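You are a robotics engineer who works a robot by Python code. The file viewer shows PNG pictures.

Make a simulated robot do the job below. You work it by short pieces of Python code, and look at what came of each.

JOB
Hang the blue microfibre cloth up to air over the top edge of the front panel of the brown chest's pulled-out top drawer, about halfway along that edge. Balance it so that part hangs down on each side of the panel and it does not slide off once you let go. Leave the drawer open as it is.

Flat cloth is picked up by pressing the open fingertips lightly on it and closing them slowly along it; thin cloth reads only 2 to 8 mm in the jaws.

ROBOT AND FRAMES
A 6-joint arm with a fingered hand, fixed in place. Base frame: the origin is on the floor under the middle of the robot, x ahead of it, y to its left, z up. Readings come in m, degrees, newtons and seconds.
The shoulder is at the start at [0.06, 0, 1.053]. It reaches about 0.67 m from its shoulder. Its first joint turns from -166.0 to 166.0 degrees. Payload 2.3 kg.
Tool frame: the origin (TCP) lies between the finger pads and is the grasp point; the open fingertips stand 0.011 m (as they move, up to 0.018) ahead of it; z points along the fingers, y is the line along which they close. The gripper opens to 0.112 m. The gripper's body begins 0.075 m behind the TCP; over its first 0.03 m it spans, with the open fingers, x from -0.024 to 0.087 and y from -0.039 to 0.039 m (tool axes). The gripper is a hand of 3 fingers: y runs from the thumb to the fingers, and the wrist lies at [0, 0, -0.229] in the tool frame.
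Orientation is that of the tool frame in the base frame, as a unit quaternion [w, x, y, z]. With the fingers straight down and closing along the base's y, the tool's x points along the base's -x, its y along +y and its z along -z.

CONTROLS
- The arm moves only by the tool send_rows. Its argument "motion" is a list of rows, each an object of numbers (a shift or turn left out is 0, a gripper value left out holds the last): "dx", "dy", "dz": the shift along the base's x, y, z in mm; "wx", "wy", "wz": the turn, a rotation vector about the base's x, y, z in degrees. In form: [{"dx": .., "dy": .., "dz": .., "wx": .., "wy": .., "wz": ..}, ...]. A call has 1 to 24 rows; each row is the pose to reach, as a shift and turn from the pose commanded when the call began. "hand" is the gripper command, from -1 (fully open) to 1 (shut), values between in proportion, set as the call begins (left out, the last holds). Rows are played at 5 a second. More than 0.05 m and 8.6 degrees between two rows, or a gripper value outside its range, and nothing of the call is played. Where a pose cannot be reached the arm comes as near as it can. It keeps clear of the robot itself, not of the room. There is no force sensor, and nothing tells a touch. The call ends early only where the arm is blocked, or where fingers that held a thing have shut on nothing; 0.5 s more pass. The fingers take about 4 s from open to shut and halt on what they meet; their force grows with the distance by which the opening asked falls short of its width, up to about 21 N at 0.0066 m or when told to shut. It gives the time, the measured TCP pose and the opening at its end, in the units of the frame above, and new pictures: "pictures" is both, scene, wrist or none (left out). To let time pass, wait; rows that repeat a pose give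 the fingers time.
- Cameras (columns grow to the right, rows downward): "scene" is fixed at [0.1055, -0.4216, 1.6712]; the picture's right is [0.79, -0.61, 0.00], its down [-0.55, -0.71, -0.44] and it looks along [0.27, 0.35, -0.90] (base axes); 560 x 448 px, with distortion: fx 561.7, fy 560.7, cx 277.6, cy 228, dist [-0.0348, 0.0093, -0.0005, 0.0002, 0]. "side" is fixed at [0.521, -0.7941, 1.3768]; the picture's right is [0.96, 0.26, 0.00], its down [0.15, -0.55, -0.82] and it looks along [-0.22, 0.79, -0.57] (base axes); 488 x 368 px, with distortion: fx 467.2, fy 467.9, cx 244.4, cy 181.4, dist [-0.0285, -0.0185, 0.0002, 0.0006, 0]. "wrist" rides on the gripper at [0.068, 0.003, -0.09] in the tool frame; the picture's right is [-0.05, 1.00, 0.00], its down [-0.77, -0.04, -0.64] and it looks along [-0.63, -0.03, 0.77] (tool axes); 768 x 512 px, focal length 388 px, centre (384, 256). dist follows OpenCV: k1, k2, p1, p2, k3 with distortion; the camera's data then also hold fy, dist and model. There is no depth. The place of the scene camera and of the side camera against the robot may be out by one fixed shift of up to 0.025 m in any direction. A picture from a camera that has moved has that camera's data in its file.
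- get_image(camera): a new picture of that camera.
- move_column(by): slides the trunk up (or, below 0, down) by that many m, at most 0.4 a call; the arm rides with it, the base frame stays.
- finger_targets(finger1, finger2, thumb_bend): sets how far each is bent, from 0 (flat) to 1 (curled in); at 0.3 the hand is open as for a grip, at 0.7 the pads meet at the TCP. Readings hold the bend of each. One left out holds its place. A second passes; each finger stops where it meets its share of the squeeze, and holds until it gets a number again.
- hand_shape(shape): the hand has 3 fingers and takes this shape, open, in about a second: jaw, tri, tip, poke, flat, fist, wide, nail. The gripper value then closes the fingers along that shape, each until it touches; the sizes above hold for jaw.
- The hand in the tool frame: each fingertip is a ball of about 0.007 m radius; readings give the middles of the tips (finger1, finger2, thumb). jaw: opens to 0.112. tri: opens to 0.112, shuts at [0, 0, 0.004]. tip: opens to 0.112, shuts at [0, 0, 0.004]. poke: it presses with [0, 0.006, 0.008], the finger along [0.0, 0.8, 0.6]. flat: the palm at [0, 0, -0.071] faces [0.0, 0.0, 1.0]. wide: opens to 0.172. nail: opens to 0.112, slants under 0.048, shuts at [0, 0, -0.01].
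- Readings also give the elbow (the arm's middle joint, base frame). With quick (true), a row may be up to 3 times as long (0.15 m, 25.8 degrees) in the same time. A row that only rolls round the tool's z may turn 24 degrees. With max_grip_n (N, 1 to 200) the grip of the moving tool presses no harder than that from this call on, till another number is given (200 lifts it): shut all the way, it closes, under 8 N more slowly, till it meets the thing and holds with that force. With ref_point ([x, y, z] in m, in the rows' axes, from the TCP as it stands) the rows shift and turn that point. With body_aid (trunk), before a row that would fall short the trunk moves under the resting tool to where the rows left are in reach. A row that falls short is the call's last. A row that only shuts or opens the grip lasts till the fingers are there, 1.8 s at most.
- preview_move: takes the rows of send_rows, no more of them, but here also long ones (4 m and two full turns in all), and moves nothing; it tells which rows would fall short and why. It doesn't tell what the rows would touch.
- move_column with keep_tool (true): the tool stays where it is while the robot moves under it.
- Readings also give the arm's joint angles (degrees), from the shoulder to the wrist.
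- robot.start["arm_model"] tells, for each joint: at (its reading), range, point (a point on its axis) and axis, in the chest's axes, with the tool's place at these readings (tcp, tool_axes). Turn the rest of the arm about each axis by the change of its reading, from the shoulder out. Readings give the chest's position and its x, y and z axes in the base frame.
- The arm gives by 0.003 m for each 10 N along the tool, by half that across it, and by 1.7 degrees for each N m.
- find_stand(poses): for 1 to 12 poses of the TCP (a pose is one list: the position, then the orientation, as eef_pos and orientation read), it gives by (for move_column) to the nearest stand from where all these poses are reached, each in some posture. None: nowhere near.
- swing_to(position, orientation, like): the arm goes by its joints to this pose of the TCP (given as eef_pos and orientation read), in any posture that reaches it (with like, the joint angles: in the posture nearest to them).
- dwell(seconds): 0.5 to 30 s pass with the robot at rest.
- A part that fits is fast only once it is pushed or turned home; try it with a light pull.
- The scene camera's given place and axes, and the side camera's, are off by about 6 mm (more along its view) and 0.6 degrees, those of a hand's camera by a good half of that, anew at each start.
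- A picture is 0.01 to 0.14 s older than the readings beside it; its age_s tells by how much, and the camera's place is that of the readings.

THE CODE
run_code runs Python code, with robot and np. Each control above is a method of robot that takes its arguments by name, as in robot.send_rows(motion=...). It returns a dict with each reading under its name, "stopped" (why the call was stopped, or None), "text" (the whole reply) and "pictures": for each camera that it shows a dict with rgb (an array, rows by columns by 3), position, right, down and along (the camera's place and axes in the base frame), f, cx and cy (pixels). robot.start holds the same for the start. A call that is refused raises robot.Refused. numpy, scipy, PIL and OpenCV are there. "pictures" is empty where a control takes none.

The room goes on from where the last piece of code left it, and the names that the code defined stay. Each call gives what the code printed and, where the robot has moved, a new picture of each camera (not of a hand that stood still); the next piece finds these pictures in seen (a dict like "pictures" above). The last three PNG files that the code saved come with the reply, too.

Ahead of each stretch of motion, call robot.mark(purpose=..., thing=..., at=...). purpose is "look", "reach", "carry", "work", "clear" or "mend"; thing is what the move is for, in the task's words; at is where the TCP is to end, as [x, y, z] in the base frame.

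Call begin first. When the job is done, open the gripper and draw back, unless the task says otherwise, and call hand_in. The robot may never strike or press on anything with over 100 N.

Request:
begin()

```text
The code runs in /workdir/runs/start0.
clock: 0.0
eef_pos: [0.2696, -0.2472, 1.0392]
orientation: [0.001, 0.0, 1.0, 0.0]
grip_width: 0.1123
shape: jaw
bend: [0.3, 0.3, 0.3]
fingertips: [[0.0106, 0.0623, 0.0048], [-0.01, 0.0623, 0.0047], [0.0003, -0.0633, 0.0039]]
joint angles: [49.6, 21.5, 0.0, 73.3, -32.0, 102.8, -171.7]
elbow: [0.131, -0.0871, 1.2547]
trunk travel left (down, up): [-0.408, 0.182]
chest position: [-0.0021, 0.0009, 1.0539]
chest axes: [[1.0, 0.0, 0.0007], [0.0, 1.0, -0.0004], [-0.0007, 0.0004, 1.0]]
at 0 s; pictures: scene, wrist, side
```

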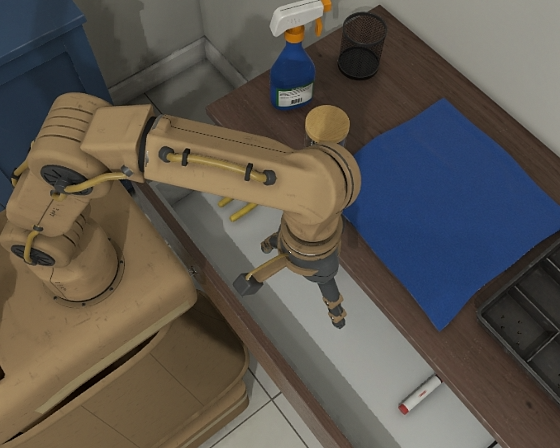

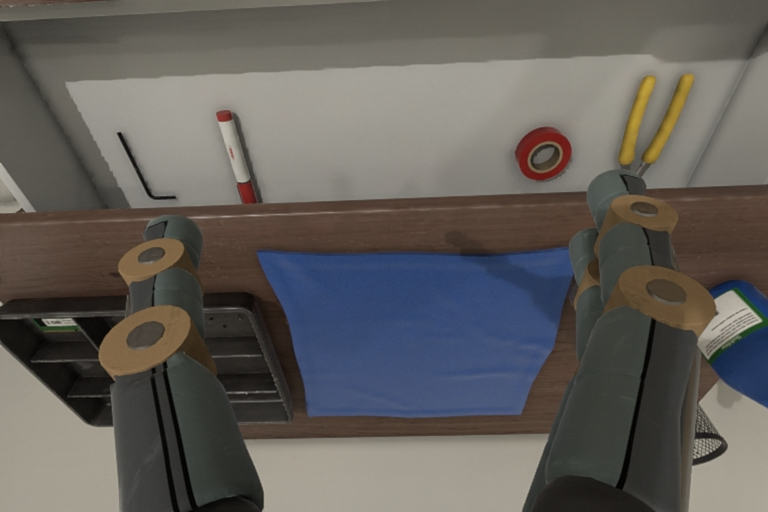

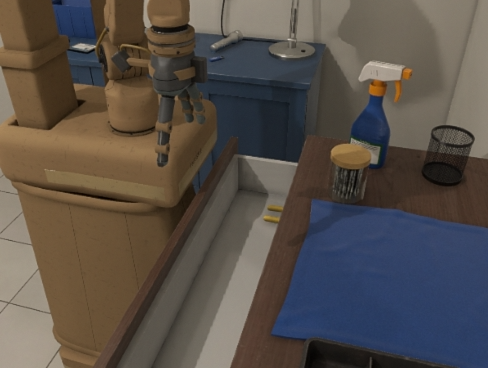

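```python
import cv2, os
from PIL import Image
S=robot.start
print(S.keys())
for k,v in S['pictures'].items():
    print(k,{a:(b if a!='rgb' else b.shape) for a,b in v.items()})
print(S['arm_model'])
for k,v in S['pictures'].items():
    im=Image.fromarray(v['rgb']); im.resize((im.width*2,im.height*2),Image.LANCZOS).save(f'{k}0.png')
print(S['text'])
```

```text
dict_keys(['stopped', 'text', 'clock', 'eef_pos', 'orientation', 'grip_width', 'shape', 'bend', 'fingertips', 'joint angles', 'elbow', 'trunk travel left (down, up)', 'chest position', 'chest axes', 'pictures', 'arm_model'])
scene {'position': array([ 0.1055, -0.4216,  1.6712]), 'right': array([ 0.7905, -0.6124,  0.    ]), 'down': array([-0.5485, -0.708 , -0.4448]), 'along': array([ 0.2724,  0.3517, -0.8956]), 'f': 561.7, 'cx': 277.6, 'cy': 228.0, 'fy': 560.7, 'dist': array([-0.0348,  0.0093, -0.0005,  0.0002,  0.    ]), 'model': 'radial', 'age_s': 0.048, 'rgb': (448, 560, 3)}
wrist {'position': array([ 0.2011, -0.2441,  1.1287]), 'right': array([4.700e-02, 9.989e-01, 2.000e-04]), 'down': array([ 0.7691, -0.0363,  0.6382]), 'along': array([ 0.6374, -0.0299, -0.77  ]), 'f': 387.9, 'cx': 384.0, 'cy': 256.0, 'age_s': 0.04, 'rgb': (512, 768, 3)}
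side {'position': array([ 0.521 , -0.7941,  1.3768]), 'right': array([0.9649, 0.2626, 0.    ]), 'down': array([ 0.1505, -0.553 , -0.8195]), 'along': array([-0.2152,  0.7907, -0.5731]), 'f': 467.2, 'cx': 244.4, 'cy': 181.4, 'fy': 467.9, 'dist': array([-0.0285, -0.0185,  0.0002,  0.0006,  0.    ]), 'model': 'radial', 'age_s': 0.047, 'rgb': (368, 488, 3)}
{'at': [49.64, 21.54, 0.0, 73.29, -32.03, 102.78, -171.67], 'range': [[-164.0, 164.0], [-84.0, 118.0], [0.0, 0.0], [2.0, 147.0], [-164.0, 164.0], [-164.0, 164.0], [-172.0, 172.0]], 'point': [[0.0606, -0.0004, -0.1412], [0.0607, -0.0004, 0.0001], [0.0771, -0.0197, 0.0639], [0.1333, -0.0858, 0.2018], [0.1786, -0.139, 0.226], [0.2712, -0.2481, 0.2138], [0.2712, -0.248, 0.1438]], 'axis': [[-0.0007, 0.0004, -1.0], [0.762, 0.6476, -0.0002], [0.0, 0.0, 0.0], [0.762, 0.6476, -0.0002], [0.6452, -0.7593, -0.0848], [0.8568, 0.1252, -0.5003], [-0.0002, 0.0005, -1.0]], 'slides': [False, False, False, False, False, False, False], 'tcp': [0.2712, -0.248, -0.015], 'tool_axes': [[-1.0, 0.0006, 0.0002], [0.0006, 1.0, 0.0005], [-0.0002, 0.0005, -1.0]]}
clock: 0.0
eef_pos: [0.2696, -0.2472, 1.0392]
orientation: [0.001, 0.0, 1.0, 0.0]
grip_width: 0.1123
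shape: jaw
bend: [0.3, 0.3, 0.3]
fingertips: [[0.0106, 0.0623, 0.0048], [-0.01, 0.0623, 0.0047], [0.0003, -0.0633, 0.0039]]
joint angles: [49.6, 21.5, 0.0, 73.3, -32.0, 102.8, -171.7]
elbow: [0.131, -0.0871, 1.2547]
trunk travel left (down, up): [-0.408, 0.182]
chest position: [-0.0021, 0.0009, 1.0539]
chest axes: [[1.0, 0.0, 0.0007], [0.0, 1.0, -0.0004], [-0.0007, 0.0004, 1.0]]
at 0 s; pictures: scene0.png, wrist0.png, side0.png
```

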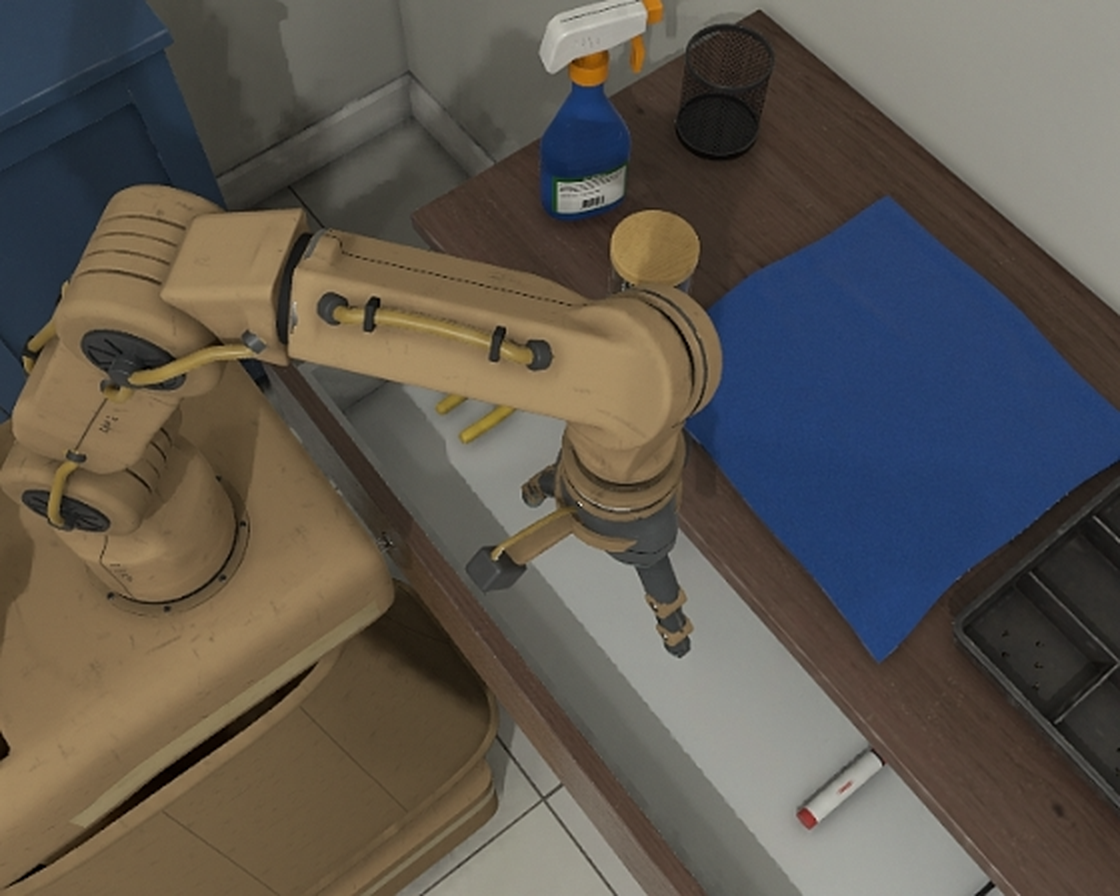

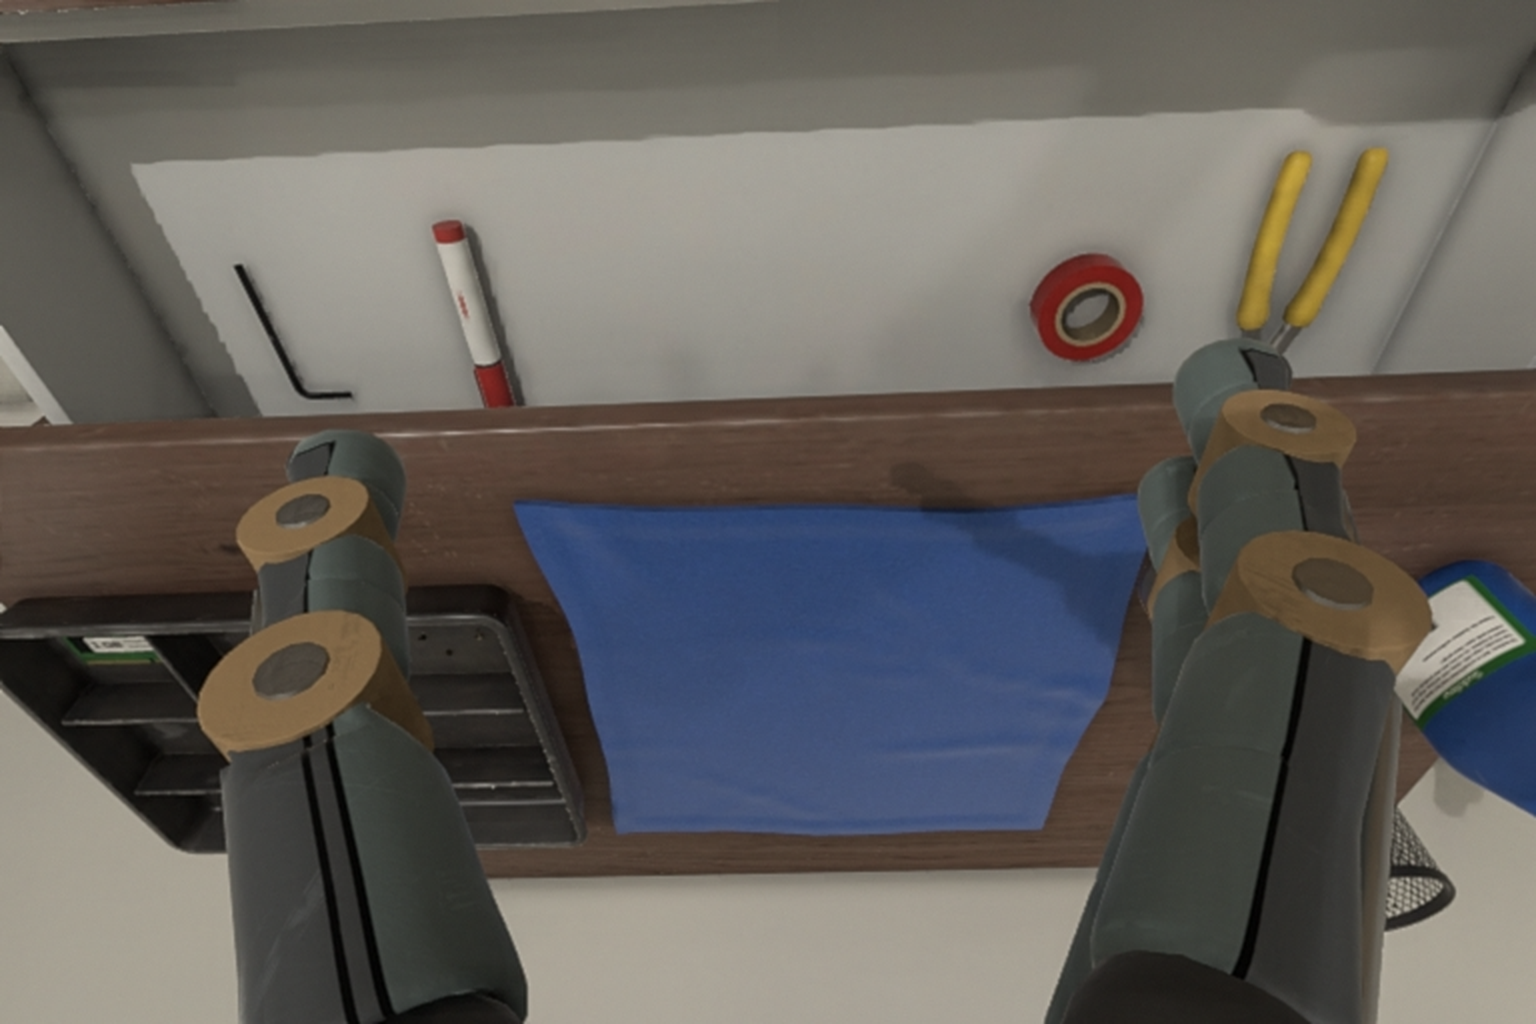

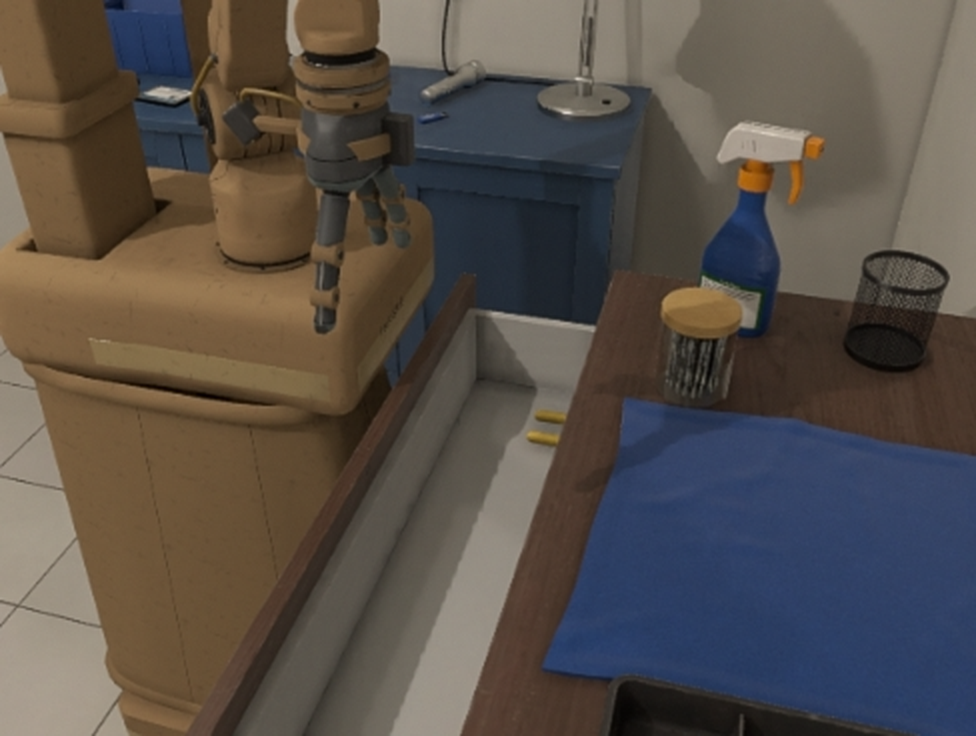

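```python
P0=S['pictures']
def ray(c,u,v):
    K=np.array([[c['f'],0,c['cx']],[0,c.get('fy',c['f']),c['cy']],[0,0,1]])
    d=c.get('dist',None)
    p=cv2.undistortPoints(np.array([[[u,v]]],float),K,None if d is None else np.array(d,float))[0,0]
    r=p[0]*np.array(c['right'])+p[1]*np.array(c['down'])+np.array(c['along'])
    return np.array(c['position']),r/np.linalg.norm(r)
def proj(c,X):
    X=np.atleast_2d(X)-np.array(c['position'])
    q=np.stack([X@c['right'],X@c['down'],X@c['along']],1)
    K=np.array([[c['f'],0,c['cx']],[0,c.get('fy',c['f']),c['cy']],[0,0,1]])
    d=c.get('dist',np.zeros(5))
    return cv2.projectPoints(q,np.zeros(3),np.zeros(3),K,np.array(d,float))[0][:,0]
def tri(rs):
    A=np.zeros((3,3));b=np.zeros(3)
    for o,r in rs:
        M=np.eye(3)-np.outer(r,r);A+=M;b+=M@o
    X=np.linalg.solve(A,b)
    return X,[round(float(np.linalg.norm(np.cross(X-o,r))),4) for o,r in rs]
def onz(c,u,v,z):
    o,r=ray(c,u,v);return o+r*(z-o[2])/r[2]
def h(u,v): return ((u+.5)/2-.5,(v+.5)/2-.5)
np.set_printoptions(precision=4,suppress=True)
pts={'cloth NR':dict(scene=(880,660),wrist=(515,502),side=(543,668)),
'cloth FL':dict(scene=(889,196),wrist=(1040,828)),
'top NL':dict(scene=(413,214),side=(615,270)),
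'marker':dict(scene=(806,818),wrist=(447,230)),
'pl1':dict(scene=(441,408),wrist=(1376,157),side=(537,415)),
'pl2':dict(scene=(465,437),wrist=(1298,160),side=(530,436)),
'jar':dict(scene=(655,245),side=(701,306)),
'thumb':dict(scene=(679,648),side=(324,325)),
'cup':dict(scene=(729,57),side=(905,271)),
}
for n,d in pts.items():
    print(n,*tri([ray(P0[k],*h(*v)) for k,v in d.items()]))
print(proj(P0['scene'],[0.2696,-0.2472-.0633,1.0353])*2,proj(P0['side'],[0.2696,-0.2472-.0633,1.0353])*2,proj(P0['wrist'],[[0.2693,-0.2472-.0633,1.0353],[0.259,-0.2472+.0623,1.0345],[0.2796,-0.2472+.0623,1.0345]])*2)
```

```text
cloth NR [ 0.4485 -0.3834  0.8225] [0.0055, 0.0058, 0.0012]
cloth FL [ 0.7921 -0.0591  0.8164] [0.0014, 0.0014]
top NL [0.4102 0.1916 0.8286] [0.0018, 0.0018]
marker [ 0.3588 -0.4369  0.6789] [0.0059, 0.0059]
pl1 [0.3434 0.0829 0.6766] [0.0063, 0.0053, 0.0013]
pl2 [0.3438 0.0419 0.6756] [0.0061, 0.0056, 0.0006]
jar [ 0.5166 -0.0239  0.9218] [0.0006, 0.0006]
thumb [ 0.2772 -0.3161  1.041 ] [0.0006, 0.0006]
cup [0.7078 0.0981 0.9212] [0.0002, 0.0002]
[[661.1218 651.6816]] [[318.2012 325.2452]] [[ 350.6658  480.6377]
 [1213.5622  384.2015]
 [1171.3494  499.8425]]
at 0 s; pictures: none, as the robot has not moved
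```

```python
from PIL import ImageDraw
def crop(c,box,s,name,grid=10,gain=1.0):
    a=np.clip(c['rgb'].astype(float)*gain,0,255).astype(np.uint8)
    im=Image.fromarray(a).crop(box);im=im.resize((im.width*s,im.height*s),Image.BICUBIC)
    d=ImageDraw.Draw(im)
    if grid:
        for u in range((box[0]//grid+1)*grid,box[2],grid):
            x=(u-box[0]+.5)*s;d.line([x,0,x,8],fill='yellow');d.text((x-8,10),str(u),fill='yellow')
        for v in range((box[1]//grid+1)*grid,box[3],grid):
            y=(v-box[1]+.5)*s;d.line([0,y,8,y],fill='yellow');d.text((10,y-5),str(v),fill='yellow')
        for u in range((box[0]//grid+1)*grid,box[2],grid):
            for v in range((box[1]//grid+1)*grid,box[3],grid):
                x=(u-box[0]+.5)*s;y=(v-box[1]+.5)*s;d.ellipse([x-1,y-1,x+1,y+1],fill='yellow')
    im.save(name)
crop(P0['side'],(130,90,330,260),6,'a.png',gain=1.4)
crop(P0['scene'],(110,150,370,448),4,'b.png',gain=1.4)
crop(P0['side'],(40,230,300,368),5,'c.png',gain=1.4)
```

```text
at 0 s; pictures: a.png, b.png, c.png
```

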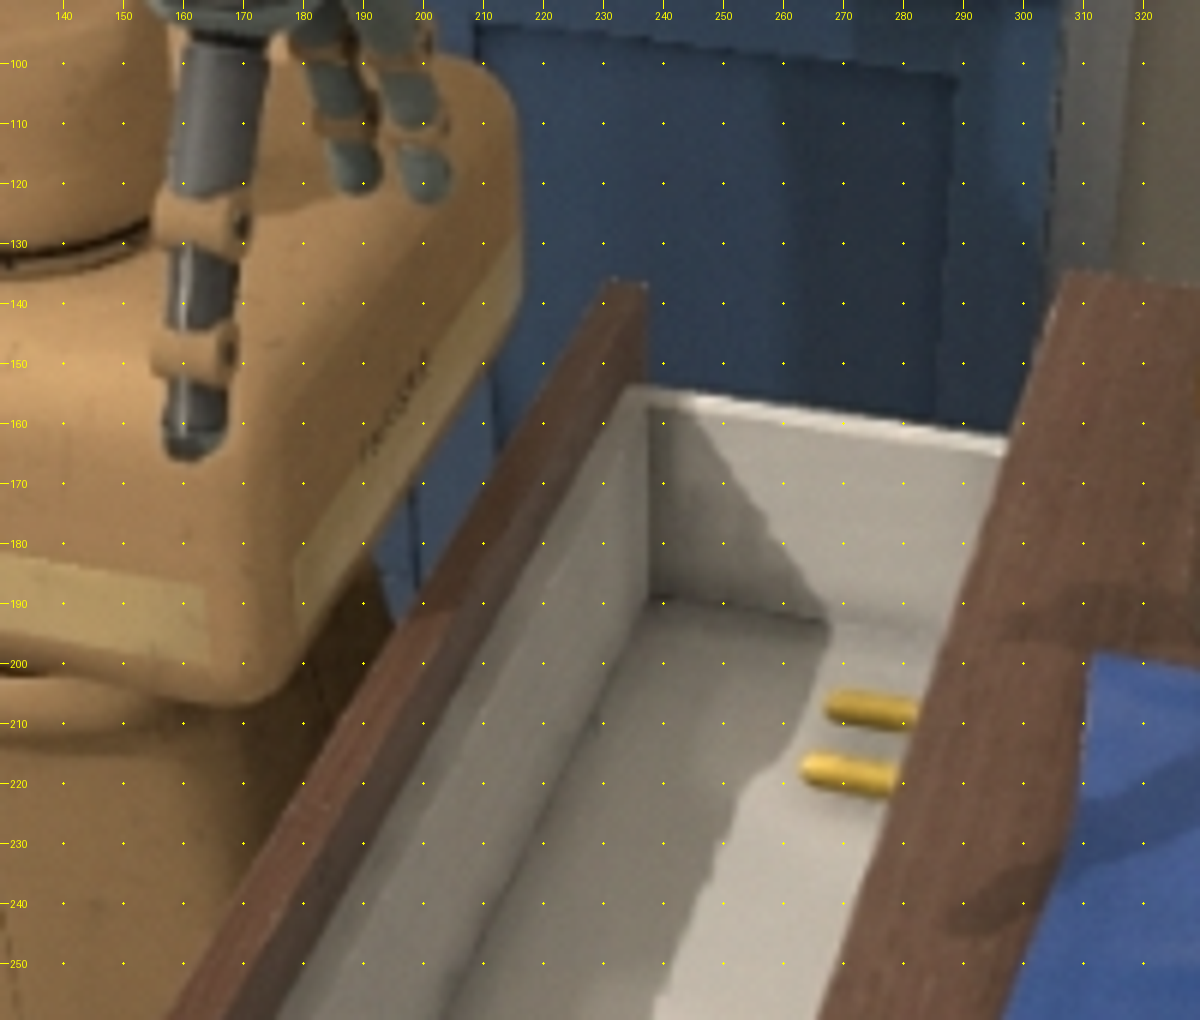

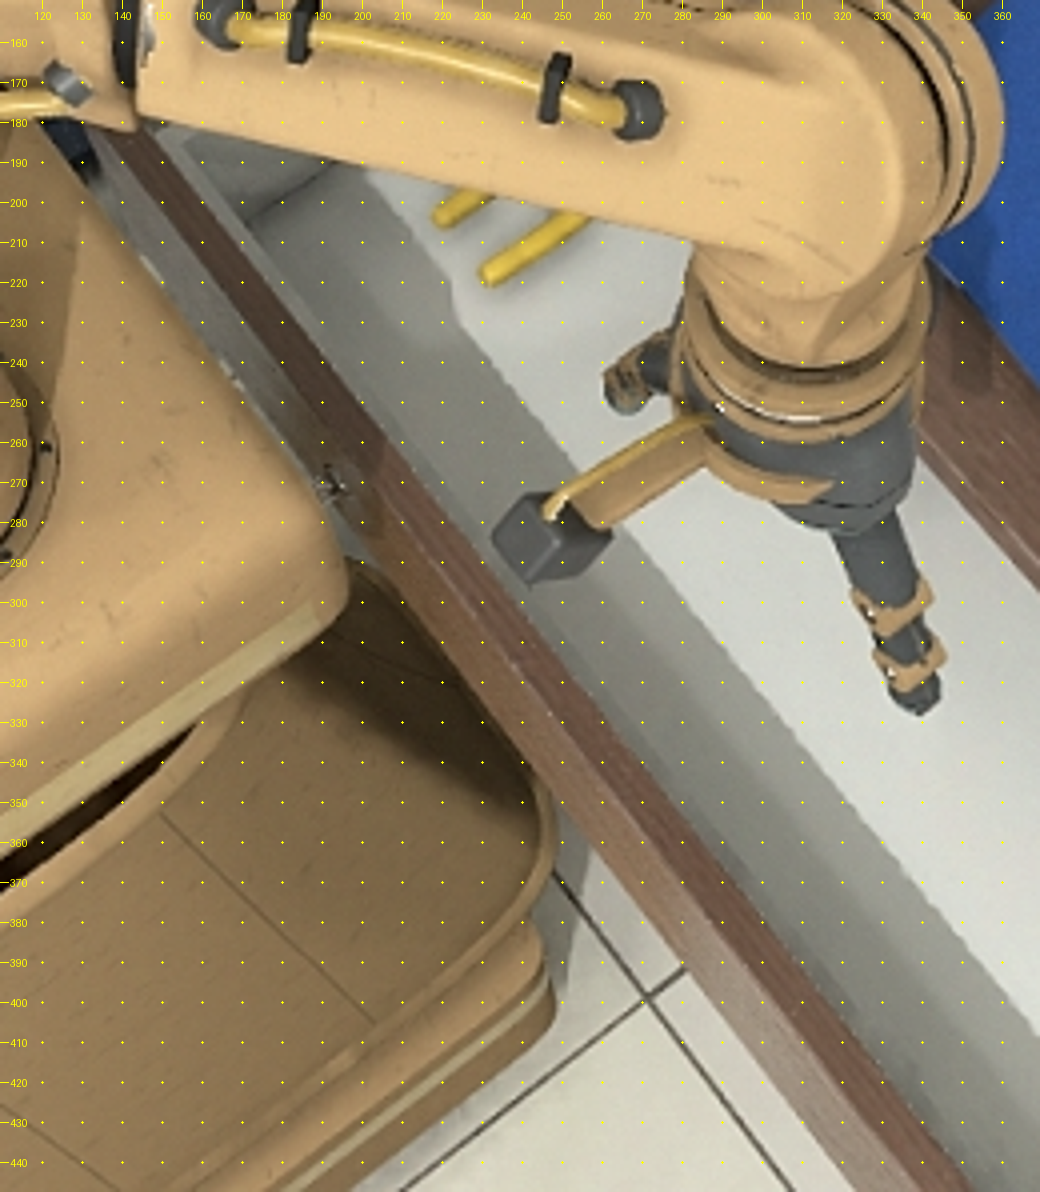

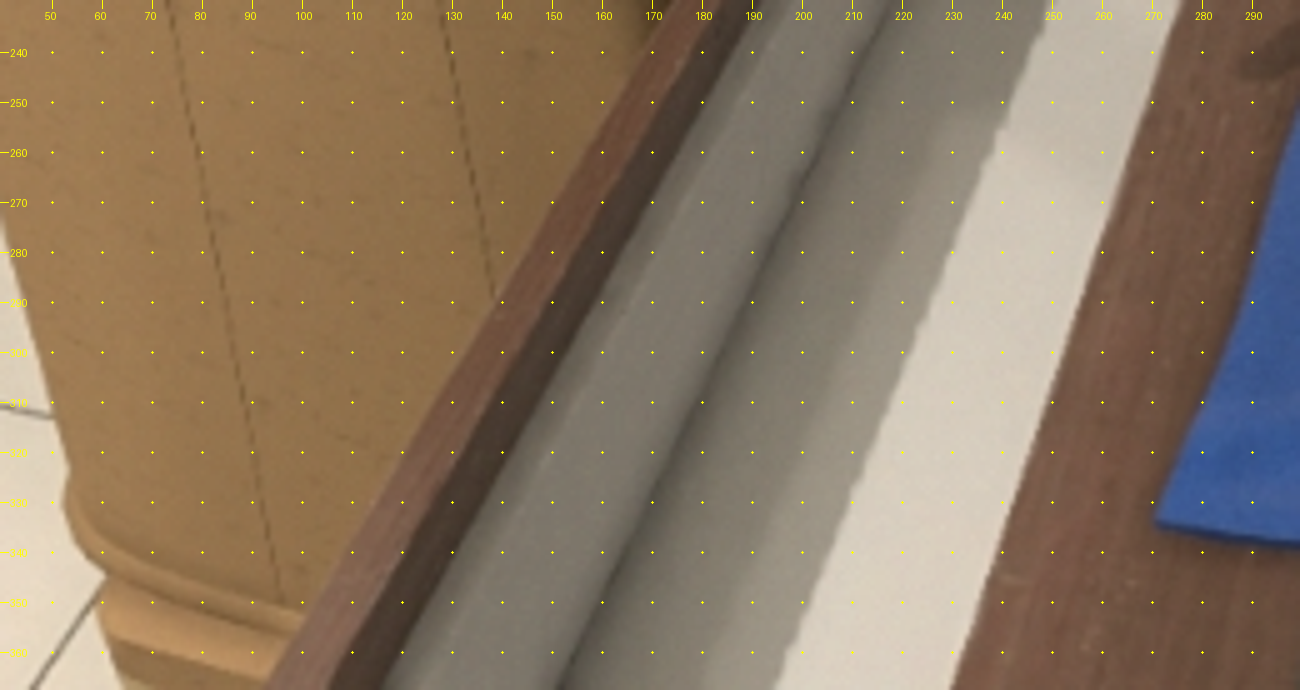

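```python
crop(P0['wrist'],(0,0,260,260),4,'a.png',gain=1.4,grid=20)
crop(P0['wrist'],(520,0,768,300),4,'b.png',gain=1.4,grid=20)
crop(P0['scene'],(330,80,560,448),3,'c.png',gain=1.4,grid=20)
from scipy.optimize import least_squares
from scipy.spatial.transform import Rotation as Rot
def adj(c,dp,dr):
    R=Rot.from_rotvec(dr).as_matrix();o=dict(c)
    o['position']=np.array(c['position'])+dp
    for k in('right','down','along'):o[k]=R@np.array(c[k])
    return o
names=['scene','side','wrist']
obs={n:{k:h(*v) for k,v in d.items()} for n,d in pts.items() if n!='thumb'}
obs['floorcorner']=dict(scene=(171,205),side=(237.5,189.5))
obs['boxcorner']=dict(scene=(155,186),side=(237.5,157))
tcp=np.array(S['eef_pos']);Rt=np.diag([-1,1,-1.])
tips=[tcp+Rt@np.array(t) for t in S['fingertips']]
known=[('side',tips[2],(162,161.5)),('side',tips[0],(188.5,117.5)),('side',tips[1],(200.5,119)),('scene',tips[2],(338.5,322)),('scene',tips[0],(266,248))]
lines={'pin':dict(scene=[(146,182),(205,257),(281,355),(353,447)],side=[(237,136.5),(165.5,259.5),(105,367)]),
'pout':dict(scene=[(247,328),(340,447)],side=[(230.5,136),(156,259.5),(93,367)]),
'topedge':dict(side=[(307,135),(265.5,259.5),(229.5,367)],wrist=[(230,215.5),(690,196),(30,222.5)],scene=[(206.5,107)])}
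on=list(obs);ln=list(lines)
def unpack(x):
    sh=x[:3];C={}
    for i,n in enumerate(names):
        C[n]=adj(P0[n],x[3+6*i:6+6*i]+(sh if n!='wrist' else 0),x[6+6*i:9+6*i])
    X=x[21:21+3*len(on)].reshape(-1,3);L=x[21+3*len(on):-1].reshape(-1,2);return C,X,L,x[-1]
def res(x):
    C,X,L,sl=unpack(x);r=list(x[:3]/0.012)
    for i,n in enumerate(names):
        k=.6 if n=='wrist' else 1
        r+=list(x[3+6*i:6+6*i]/(.004*k))+list(x[6+6*i:9+6*i]/(np.radians(.4)*k))
    for n,p in zip(on,X):
        for k,uv in obs[n].items(): r+=list((proj(C[k],p)[0]-uv)/1.0)
    for k,p,uv in known:r+=list((proj(C[k],p)[0]-uv)/1.0)
    for n,l in zip(ln,L):
        a=np.array([l[0],-.2,l[1]]);d=np.array([sl,1,0])
        for k,us in lines[n].items():
            for uv in us:
                o,rr=ray(C[k],*uv);nn=np.cross(a-o,d);nn/=np.linalg.norm(nn);r.append(nn@rr*C[k]['f']/0.7)
    r.append((L[0,1]-L[1,1])/.0005)
    r.append((L[2,1]-X[on.index('top NL'),2])/.001)
    r.append((L[2,1]+.003-X[on.index('cloth NR'),2])/.002)
    r.append((L[2,1]+.003-X[on.index('cloth FL'),2])/.002)
    return np.array(r)
x0=np.r_[np.zeros(21),np.concatenate([tri([ray(P0[k],*v) for k,v in obs[n].items()])[0] for n in on]),.25,.8,.23,.8,.41,.82,0]
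f=least_squares(res,x0,x_scale=.01);C,X,L,sl=unpack(f.x)
sd=np.sqrt(np.diag(np.linalg.inv(f.jac.T@f.jac)))
print(f.cost,len(f.fun),f.x[:3]);print(f.x[3:21].reshape(3,6))
for n,p in zip(on,X):print(n,p)
print(ln,L,sl,sd[-7:])
zt=L[2,1]
for n,k,uv in[('NL','side',h(624,399)),('FR','wrist',h(617,832)),('Nmid','wrist',h(830,506)),('Fmid','wrist',h(830,835))]:print(n,onz(C[k],*uv,zt+.003))
```

```text
17.10322955415643 100 [-0.0106  0.0072 -0.0077]
[[-0.0001 -0.0012  0.0031 -0.0062 -0.0014  0.0015]
 [-0.0011  0.002  -0.004   0.003  -0.0031 -0.0018]
 [ 0.0028  0.     -0.0008 -0.0014  0.0015  0.0001]]
cloth NR [ 0.4408 -0.382   0.8261]
cloth FL [ 0.7704 -0.0653  0.8265]
top NL [0.4011 0.1933 0.8225]
marker [ 0.3531 -0.4356  0.6835]
pl1 [0.3382 0.0783 0.6805]
pl2 [0.3383 0.0377 0.6793]
jar [ 0.5069 -0.0218  0.9165]
cup [0.6966 0.0993 0.9165]
floorcorner [0.2532 0.1306 0.683 ]
boxcorner [0.2426 0.1409 0.7652]
['pin', 'pout', 'topedge'] [[0.2291 0.7954]
 [0.2134 0.7954]
 [0.3995 0.8225]] -0.0001477991638204345 [0.0013 0.0034 0.0014 0.0034 0.0016 0.0032 0.0034]
NL [ 0.4492 -0.0597  0.8255]
FR [ 0.7657 -0.3872  0.8255]
Nmid [ 0.4507 -0.2251  0.8255]
Fmid [ 0.7776 -0.224   0.8255]
at 0 s; pictures: a.png, b.png, c.png
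```

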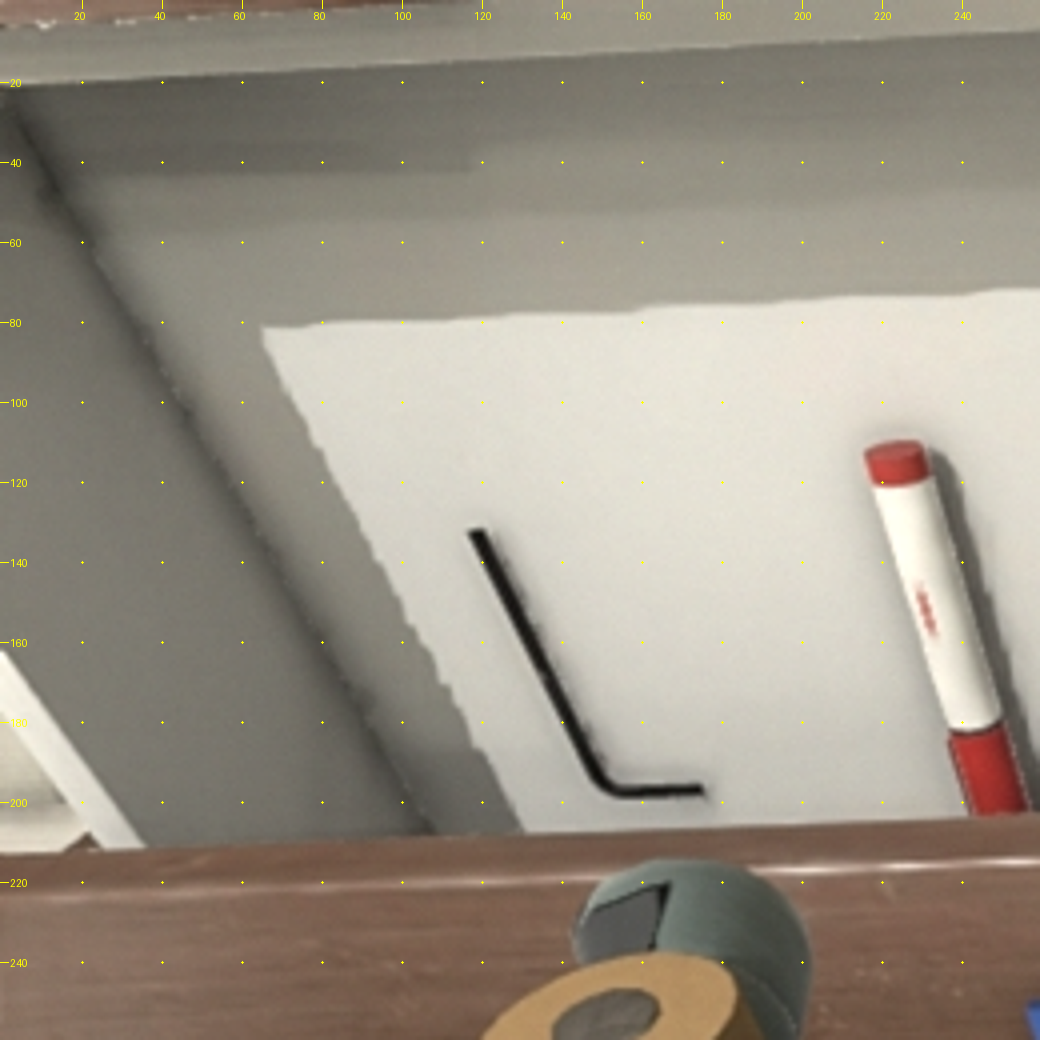

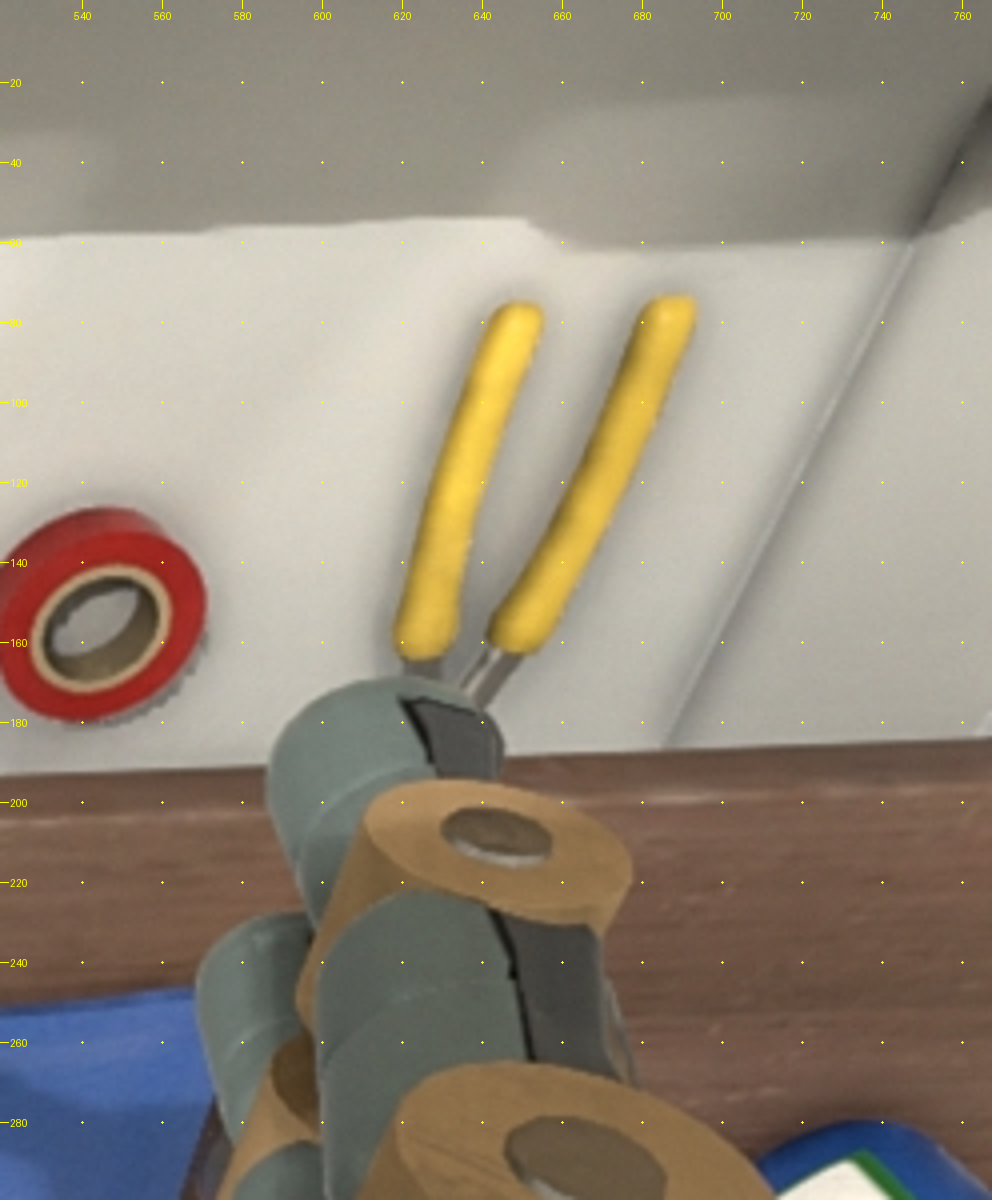

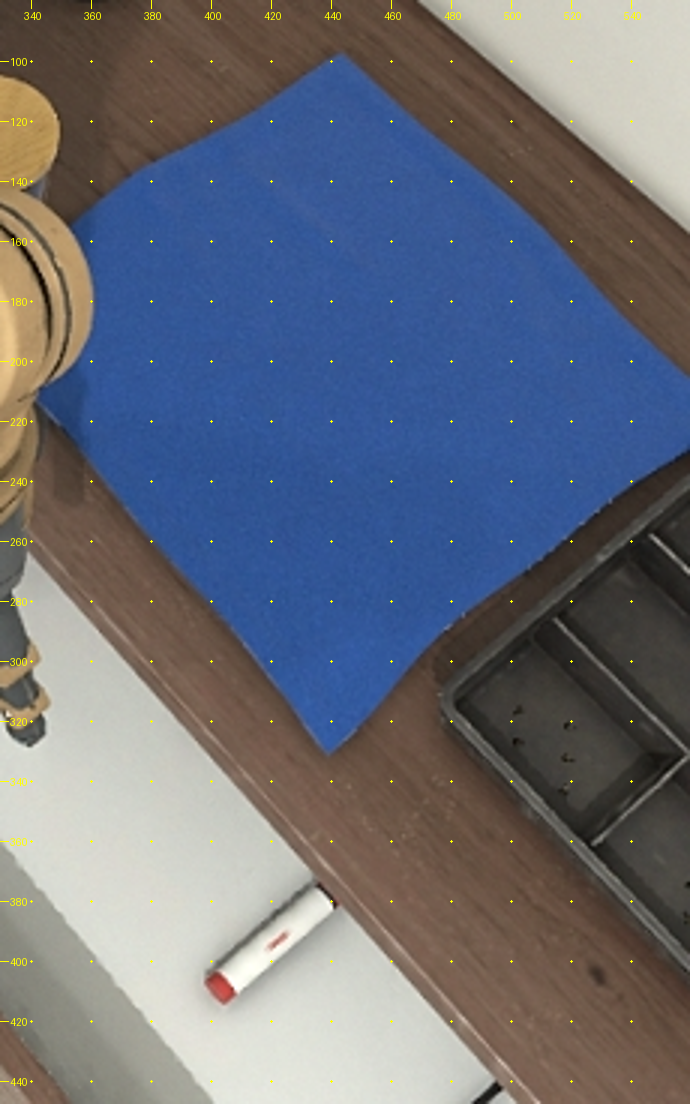

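```python
print('right wall top inner',onz(C['wrist'],0,162,.765),onz(C['wrist'],36,211,.765))
print('floor right',onz(C['wrist'],108,207,.675),onz(C['wrist'],10,37,.675))
print('floor left',onz(C['wrist'],686,186,.675),onz(C['wrist'],747,60,.675))
print('left wall top',onz(C['wrist'],763,183,.765))
print('panel left end',onz(C['side'],234,136.2,.7954))
print('box front top',onz(C['wrist'],100,15.5,.765),onz(C['wrist'],100,1.5,.765))
print('tape',onz(C['wrist'],544,156,.69))
print('knob',[onz(C['scene'],192,271,z) for z in(.75,.72,.7)])
print('tray corner',tri([ray(C['scene'],477,315),ray(C['wrist'],251,305),ray(C['side'],307,340)]))
print('robot deck corner',tri([ray(C['scene'],193,302),ray(C['side'],174,205)]))
print('robot deck stripe end',tri([ray(C['scene'],183,301),ray(C['side'],164,187)]))
q=[0,0,1,0]
for p in([.48,-.225,.83],[.55,-.225,.83],[.61,-.225,.83],[.61,-.225,1.0],[.7,-.225,.83],[.22,-.225,.83],[.22,-.225,1.1],[.1,-.225,.85],[.3,-.225,1.2]):
    print(p,robot.find_stand(poses=[p+q])['text'])
```

```text
right wall top inner [ 0.3623 -0.6412  0.765 ] [ 0.4211 -0.6411  0.765 ]
floor right [ 0.4732 -0.6366  0.675 ] [ 0.2666 -0.6347  0.675 ]
floor left [0.4766 0.1406 0.675 ] [0.3244 0.1375 0.675 ]
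left wall top [0.4225 0.1431 0.765 ]
panel left end [0.222  0.1876 0.7954]
box front top [ 0.2427 -0.4747  0.765 ] [ 0.2335 -0.4698  0.765 ]
tape [ 0.4179 -0.0614  0.69  ]
knob [array([ 0.2033, -0.0368,  0.75  ]), array([ 0.2069, -0.0244,  0.72  ]), array([ 0.2093, -0.0161,  0.7   ])]
tray corner (array([ 0.4919, -0.3982,  0.8509]), [0.0026, 0.0023, 0.0012])
robot deck corner (array([ 0.1727, -0.0934,  0.7782]), [0.0029, 0.0029])
robot deck stripe end (array([ 0.1574, -0.0988,  0.8241]), [0.0032, 0.0032])
[0.48, -0.225, 0.83] by: None
[0.55, -0.225, 0.83] by: None
[0.61, -0.225, 0.83] by: None
[0.61, -0.225, 1.0] by: None
[0.7, -0.225, 0.83] by: None
[0.22, -0.225, 0.83] by: 0.0
[0.22, -0.225, 1.1] by: 0.1
[0.1, -0.225, 0.85] by: -0.1
[0.3, -0.225, 1.2] by: None
at 0 s; pictures: scene, wrist, side
```

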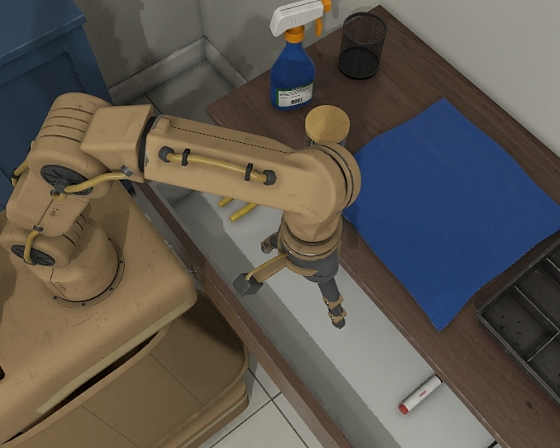

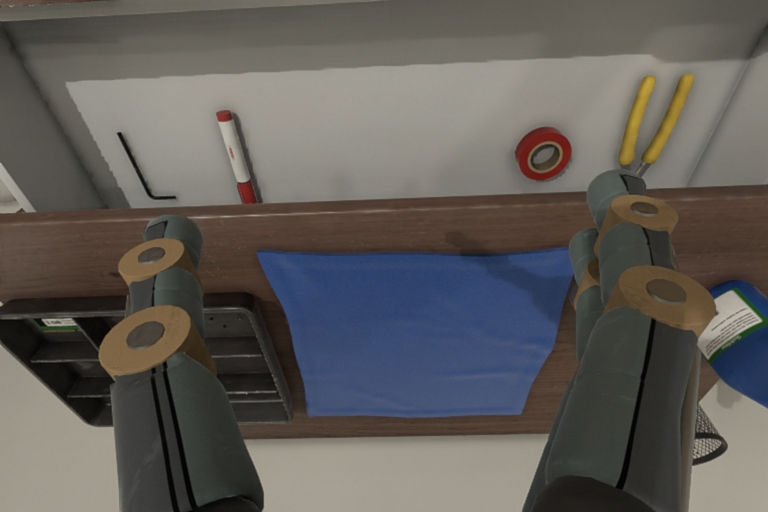

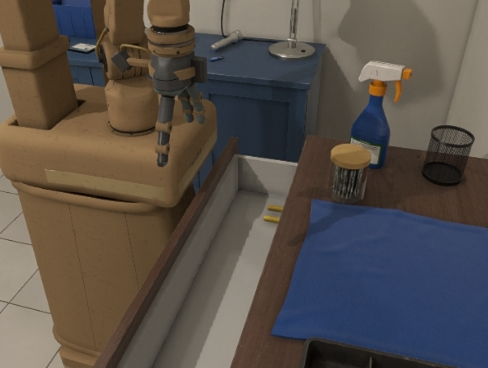

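```python
AM=S['arm_model'];q0=np.array(AM['at']);ch=np.array(S['chest position']);CA=np.array(S['chest axes']).T
def fk(q,dz=0):
    R=np.eye(3);t=np.zeros(3)
    for i in range(7):
        a=np.array(AM['axis'][i]);
        if not a.any():continue
        p=np.array(AM['point'][i]);Ri=Rot.from_rotvec(a/np.linalg.norm(a)*np.radians(q[i]-q0[i])).as_matrix()
        t=t+R@(p-Ri@p);R=R@Ri
    return ch+[0,0,dz]+CA@(R@np.array(AM['tcp'])+t),CA@R@np.array(AM['tool_axes']).T
rg=np.array(AM['range']);idx=[0,1,3,4,5,6]
def ik(p,R,qs,dz=0):
    def r(x):
        q=np.zeros(7);q[idx]=x;pp,RR=fk(q,dz)
        return np.r_[(pp-p)*1000,np.degrees(Rot.from_matrix(RR@R.T).as_rotvec())*3]
    f=least_squares(r,np.clip(qs[idx],rg[idx,0]+.01,rg[idx,1]-.01),bounds=(rg[idx,0],rg[idx,1]))
    q=np.zeros(7);q[idx]=f.x;return q,np.linalg.norm(f.fun)
Rd=np.diag([-1,1,-1.])
def Rof(tilt,yaw=0,roll=0): return (Rot.from_euler('z',yaw,degrees=True)*Rot.from_euler('y',-tilt,degrees=True)*Rot.from_euler('x',roll,degrees=True)).as_matrix()@Rd
np.set_printoptions(precision=3,suppress=True,linewidth=150)
for t in(10,12,15,18,22):
    for x in(.47,.48,.49):
        print(t,x,*ik([x,-.223,.84],Rof(t),q0))
for p,t in[([.45,-.223,.9],15),([.42,-.23,.93],15),([.3,-.24,.97],10),([.2,-.25,.96],0),([.14,-.25,.9],0),([.11,-.25,.82],0),([.13,-.25,.74],0),([.16,-.25,.68],0),([.14,-.25,.9],20),([.11,-.25,.82],20),([.13,-.25,.74],20),([.11,-.25,.82],45)]:
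    print(p,t,*ik(p,Rof(t),q0))
import inspect
for m in('send_rows','preview_move','mark'):
    print(m,inspect.signature(getattr(robot,m)),getattr(robot,m).__doc__)
try: print(robot.preview_move(motion=[dict(dx=200,dy=24,dz=-140,wy=-15,hand=0)])['text'])
except Exception as e: print(e)
print(robot.preview_move(motion=[dict(dx=200,dy=24,dz=-140,wy=-15),dict(dx=210,dy=24,dz=-200,wy=-15)])['text'])
```

```text
10 0.47 [  31.012   69.194    0.      40.229  -14.541   73.134 -143.707] 1.207485798301612e-13
10 0.48 [  30.345   76.34     0.      25.401  -18.343   82.582 -145.547] 2.0103427329550195e-13
10 0.49 [  29.696   81.17     0.      15.566  -20.411   87.408 -146.237] 4.244639187400407
12 0.47 [  31.555   65.955    0.      47.367  -10.649   66.446 -143.263] 1.744227555621982e-13
12 0.48 [  30.866   70.506    0.      37.925  -13.083   72.278 -143.728] 1.4197065093020269e-12
12 0.49 [  30.204   81.269    0.      15.566  -18.93    86.557 -146.736] 0.11993458147876127
15 0.47 [  32.393   62.329    0.      55.685   -5.048   58.091 -143.839] 4.793886657202785e-12
15 0.48 [  31.671   65.683    0.      48.713   -7.022   62.238 -143.489] 1.5126857062190725e-13
15 0.49 [  30.978   69.971    0.      39.8     -9.445   67.64  -143.523] 1.4805698057228329e-13
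18 0.47 [  33.259   59.557    0.      62.447    0.817   50.901 -145.713] 1.7748948957280177e-13
18 0.48 [  32.503   62.334    0.      56.65    -1.115   54.208 -144.778] 2.9235204613663986e-12
18 0.49 [  31.777   65.583    0.      49.874   -3.229   58.149 -144.067] 1.2873995006803612e-13
22 0.47 [  34.455   56.745    0.      69.986    9.746   42.615 -150.429] 3.6814214894760267e-13
22 0.48 [  33.651   59.065    0.      65.098    7.562   45.194 -148.707] 1.5349860553067767e-11
22 0.49 [  32.879   61.653    0.      59.656    5.331   48.144 -147.175] 2.6749927959068373e-13
[0.45, -0.223, 0.9] 15 [  33.926   50.087    0.      63.446   -7.019   63.695 -146.277] 1.0724413412923171e-12
[0.42, -0.23, 0.93] 15 [  37.329   41.419    0.      71.541   -6.717   65.075 -150.341] 6.618799158976368e-14
[0.3, -0.24, 0.97] 10 [  50.013   20.896    0.      94.024  -10.108   69.235 -163.268] 1.136133540516743e-13
[0.2, -0.25, 0.96] 0 [  60.554   15.239    0.     104.331  -19.655   71.076 -170.214] 1.0844440194753504e-12
[0.14, -0.25, 0.9] 0 [  70.826   17.345    0.     120.078  -14.513   49.242 -172.   ] 3.9376872928671545
[0.11, -0.25, 0.82] 0 [  77.605   31.933    0.     125.624   -8.596   25.814 -172.   ] 2.550411648894693
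[0.13, -0.25, 0.74] 0 [  74.098   51.568    0.     119.468   -2.604   10.366 -166.681] 7.207900830620085e-14
[0.16, -0.25, 0.68] 0 [  67.967   66.789    0.     108.266   -1.45     5.722 -159.372] 1.691947269589245e-13
[0.14, -0.25, 0.9] 20 [  72.496   12.001    0.     129.298   -1.329   36.207 -172.   ] 49.70106170901793
[0.11, -0.25, 0.82] 20 [  77.273   29.616    0.     131.253    0.913   16.603 -172.   ] 56.61422035165372
[0.13, -0.25, 0.74] 20 [  73.868   50.654    0.     121.126    6.743    7.076 -172.   ] 56.48452292063857
[0.11, -0.25, 0.82] 45 [  75.891   27.21     0.     132.02     8.717   16.192 -172.   ] 126.84066380818837
send_rows (**given) None
preview_move (**given) None
mark (**given) None
a row must be an object with the names that the interface gives
every row is in reach
fingertips at the last pose, as now bent (base frame): [[0.472, -0.162, 0.831], [0.491, -0.162, 0.836], [0.481, -0.287, 0.835]]
at 0 s; pictures: scene, wrist, side
```

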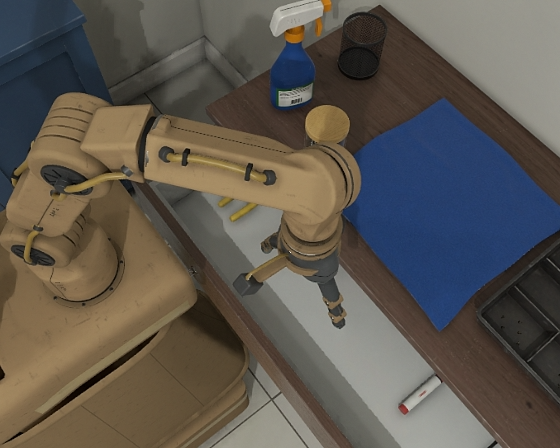

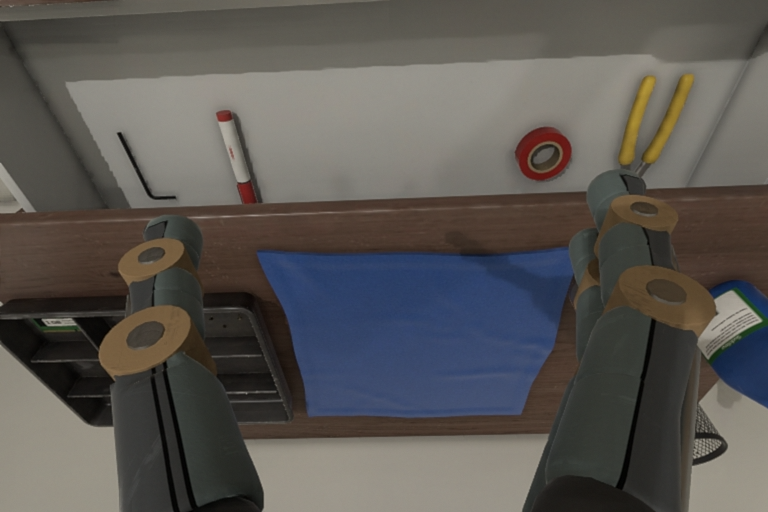

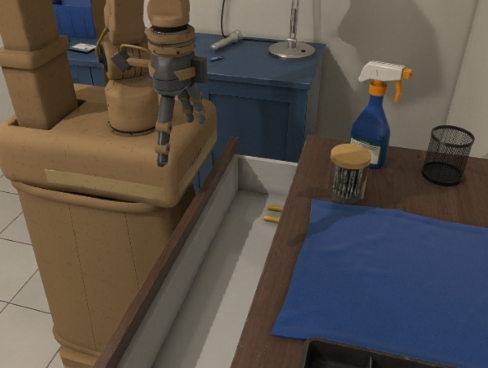

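```python
from scipy.spatial.transform import Slerp
from scipy.interpolate import CubicSpline, PchipInterpolator
def q2R(q):return Rot.from_quat([q[1],q[2],q[3],q[0]]).as_matrix()
cur=dict(p=np.array(S['eef_pos']),R=q2R(S['orientation']))
def mkrows(poses):
    rows=[]
    for p,R in poses:
        d=(np.array(p)-cur['p'])*1000;w=np.degrees(Rot.from_matrix(R@cur['R'].T).as_rotvec())
        rows.append(dict(zip(('dx','dy','dz','wx','wy','wz'),map(float,np.r_[d,w]))))
    return rows
def play(poses,**k):
    r=robot.send_rows(motion=mkrows(poses),**k)
    cur['p']=np.array(poses[-1][0],float);cur['R']=poses[-1][1]
    return r
def line(p,R,n):
    sl=Slerp([0,1],Rot.from_matrix([cur['R'],R]));out=[]
    for i in range(1,n+1):
        s=min(1,(1-np.cos(np.pi*i/n))/2);out.append((cur['p']+(np.array(p)-cur['p'])*s,sl(s).as_matrix()))
    return out
def tipsof(r):return np.array(r['eef_pos'])+np.array(r['fingertips'])@q2R(r['orientation']).T
Rg=Rof(11,0,1.5)
print(np.array(S['fingertips'])@Rg.T, ik([.476,-.224,.835],Rg,q0))
ppre=np.array([.470,-.224,.878])
robot.mark(purpose='reach',thing='blue microfibre cloth',at=[.476,-.224,.842])
r1=play(line(ppre,Rg,12),hand=-0.42,pictures='both');print(r1['text']);print(tipsof(r1))
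```

```text
[[-0.01   0.062 -0.005]
 [ 0.01   0.062 -0.001]
 [ 0.001 -0.063 -0.006]] (array([  31.654,   73.601,    0.   ,   32.66 ,  -13.993,   77.12 , -146.253]), np.float64(2.6120461246004287e-13))
clock: 2.9
eef_pos: [0.4712, -0.2242, 0.876]
orientation: [0.096, 0.0, 0.995, 0.014]
grip_width: 0.0763
shape: jaw
bend: [0.42, 0.42, 0.44]
fingertips: [[0.0098, 0.0458, 0.0058], [-0.009, 0.0459, 0.0055], [0.0, -0.0467, 0.0029]]
joint angles: [32.1, 66.3, 0.0, 36.2, -16.0, 81.9, -147.6]
elbow: [0.2469, -0.1196, 1.1194]
joints allow a turn about the tool's z of: [320.0, -20.0]
trunk travel left (down, up): [-0.408, 0.182]
chest position: [-0.0016, 0.0009, 1.0539]
chest axes: [[1.0, 0.0, 0.0002], [0.0, 1.0, -0.0004], [-0.0002, 0.0004, 1.0]]
[[ 0.463 -0.178  0.87 ]
 [ 0.481 -0.178  0.874]
 [ 0.472 -0.271  0.872]]
at 3 s; pictures: scene, wrist, side
```

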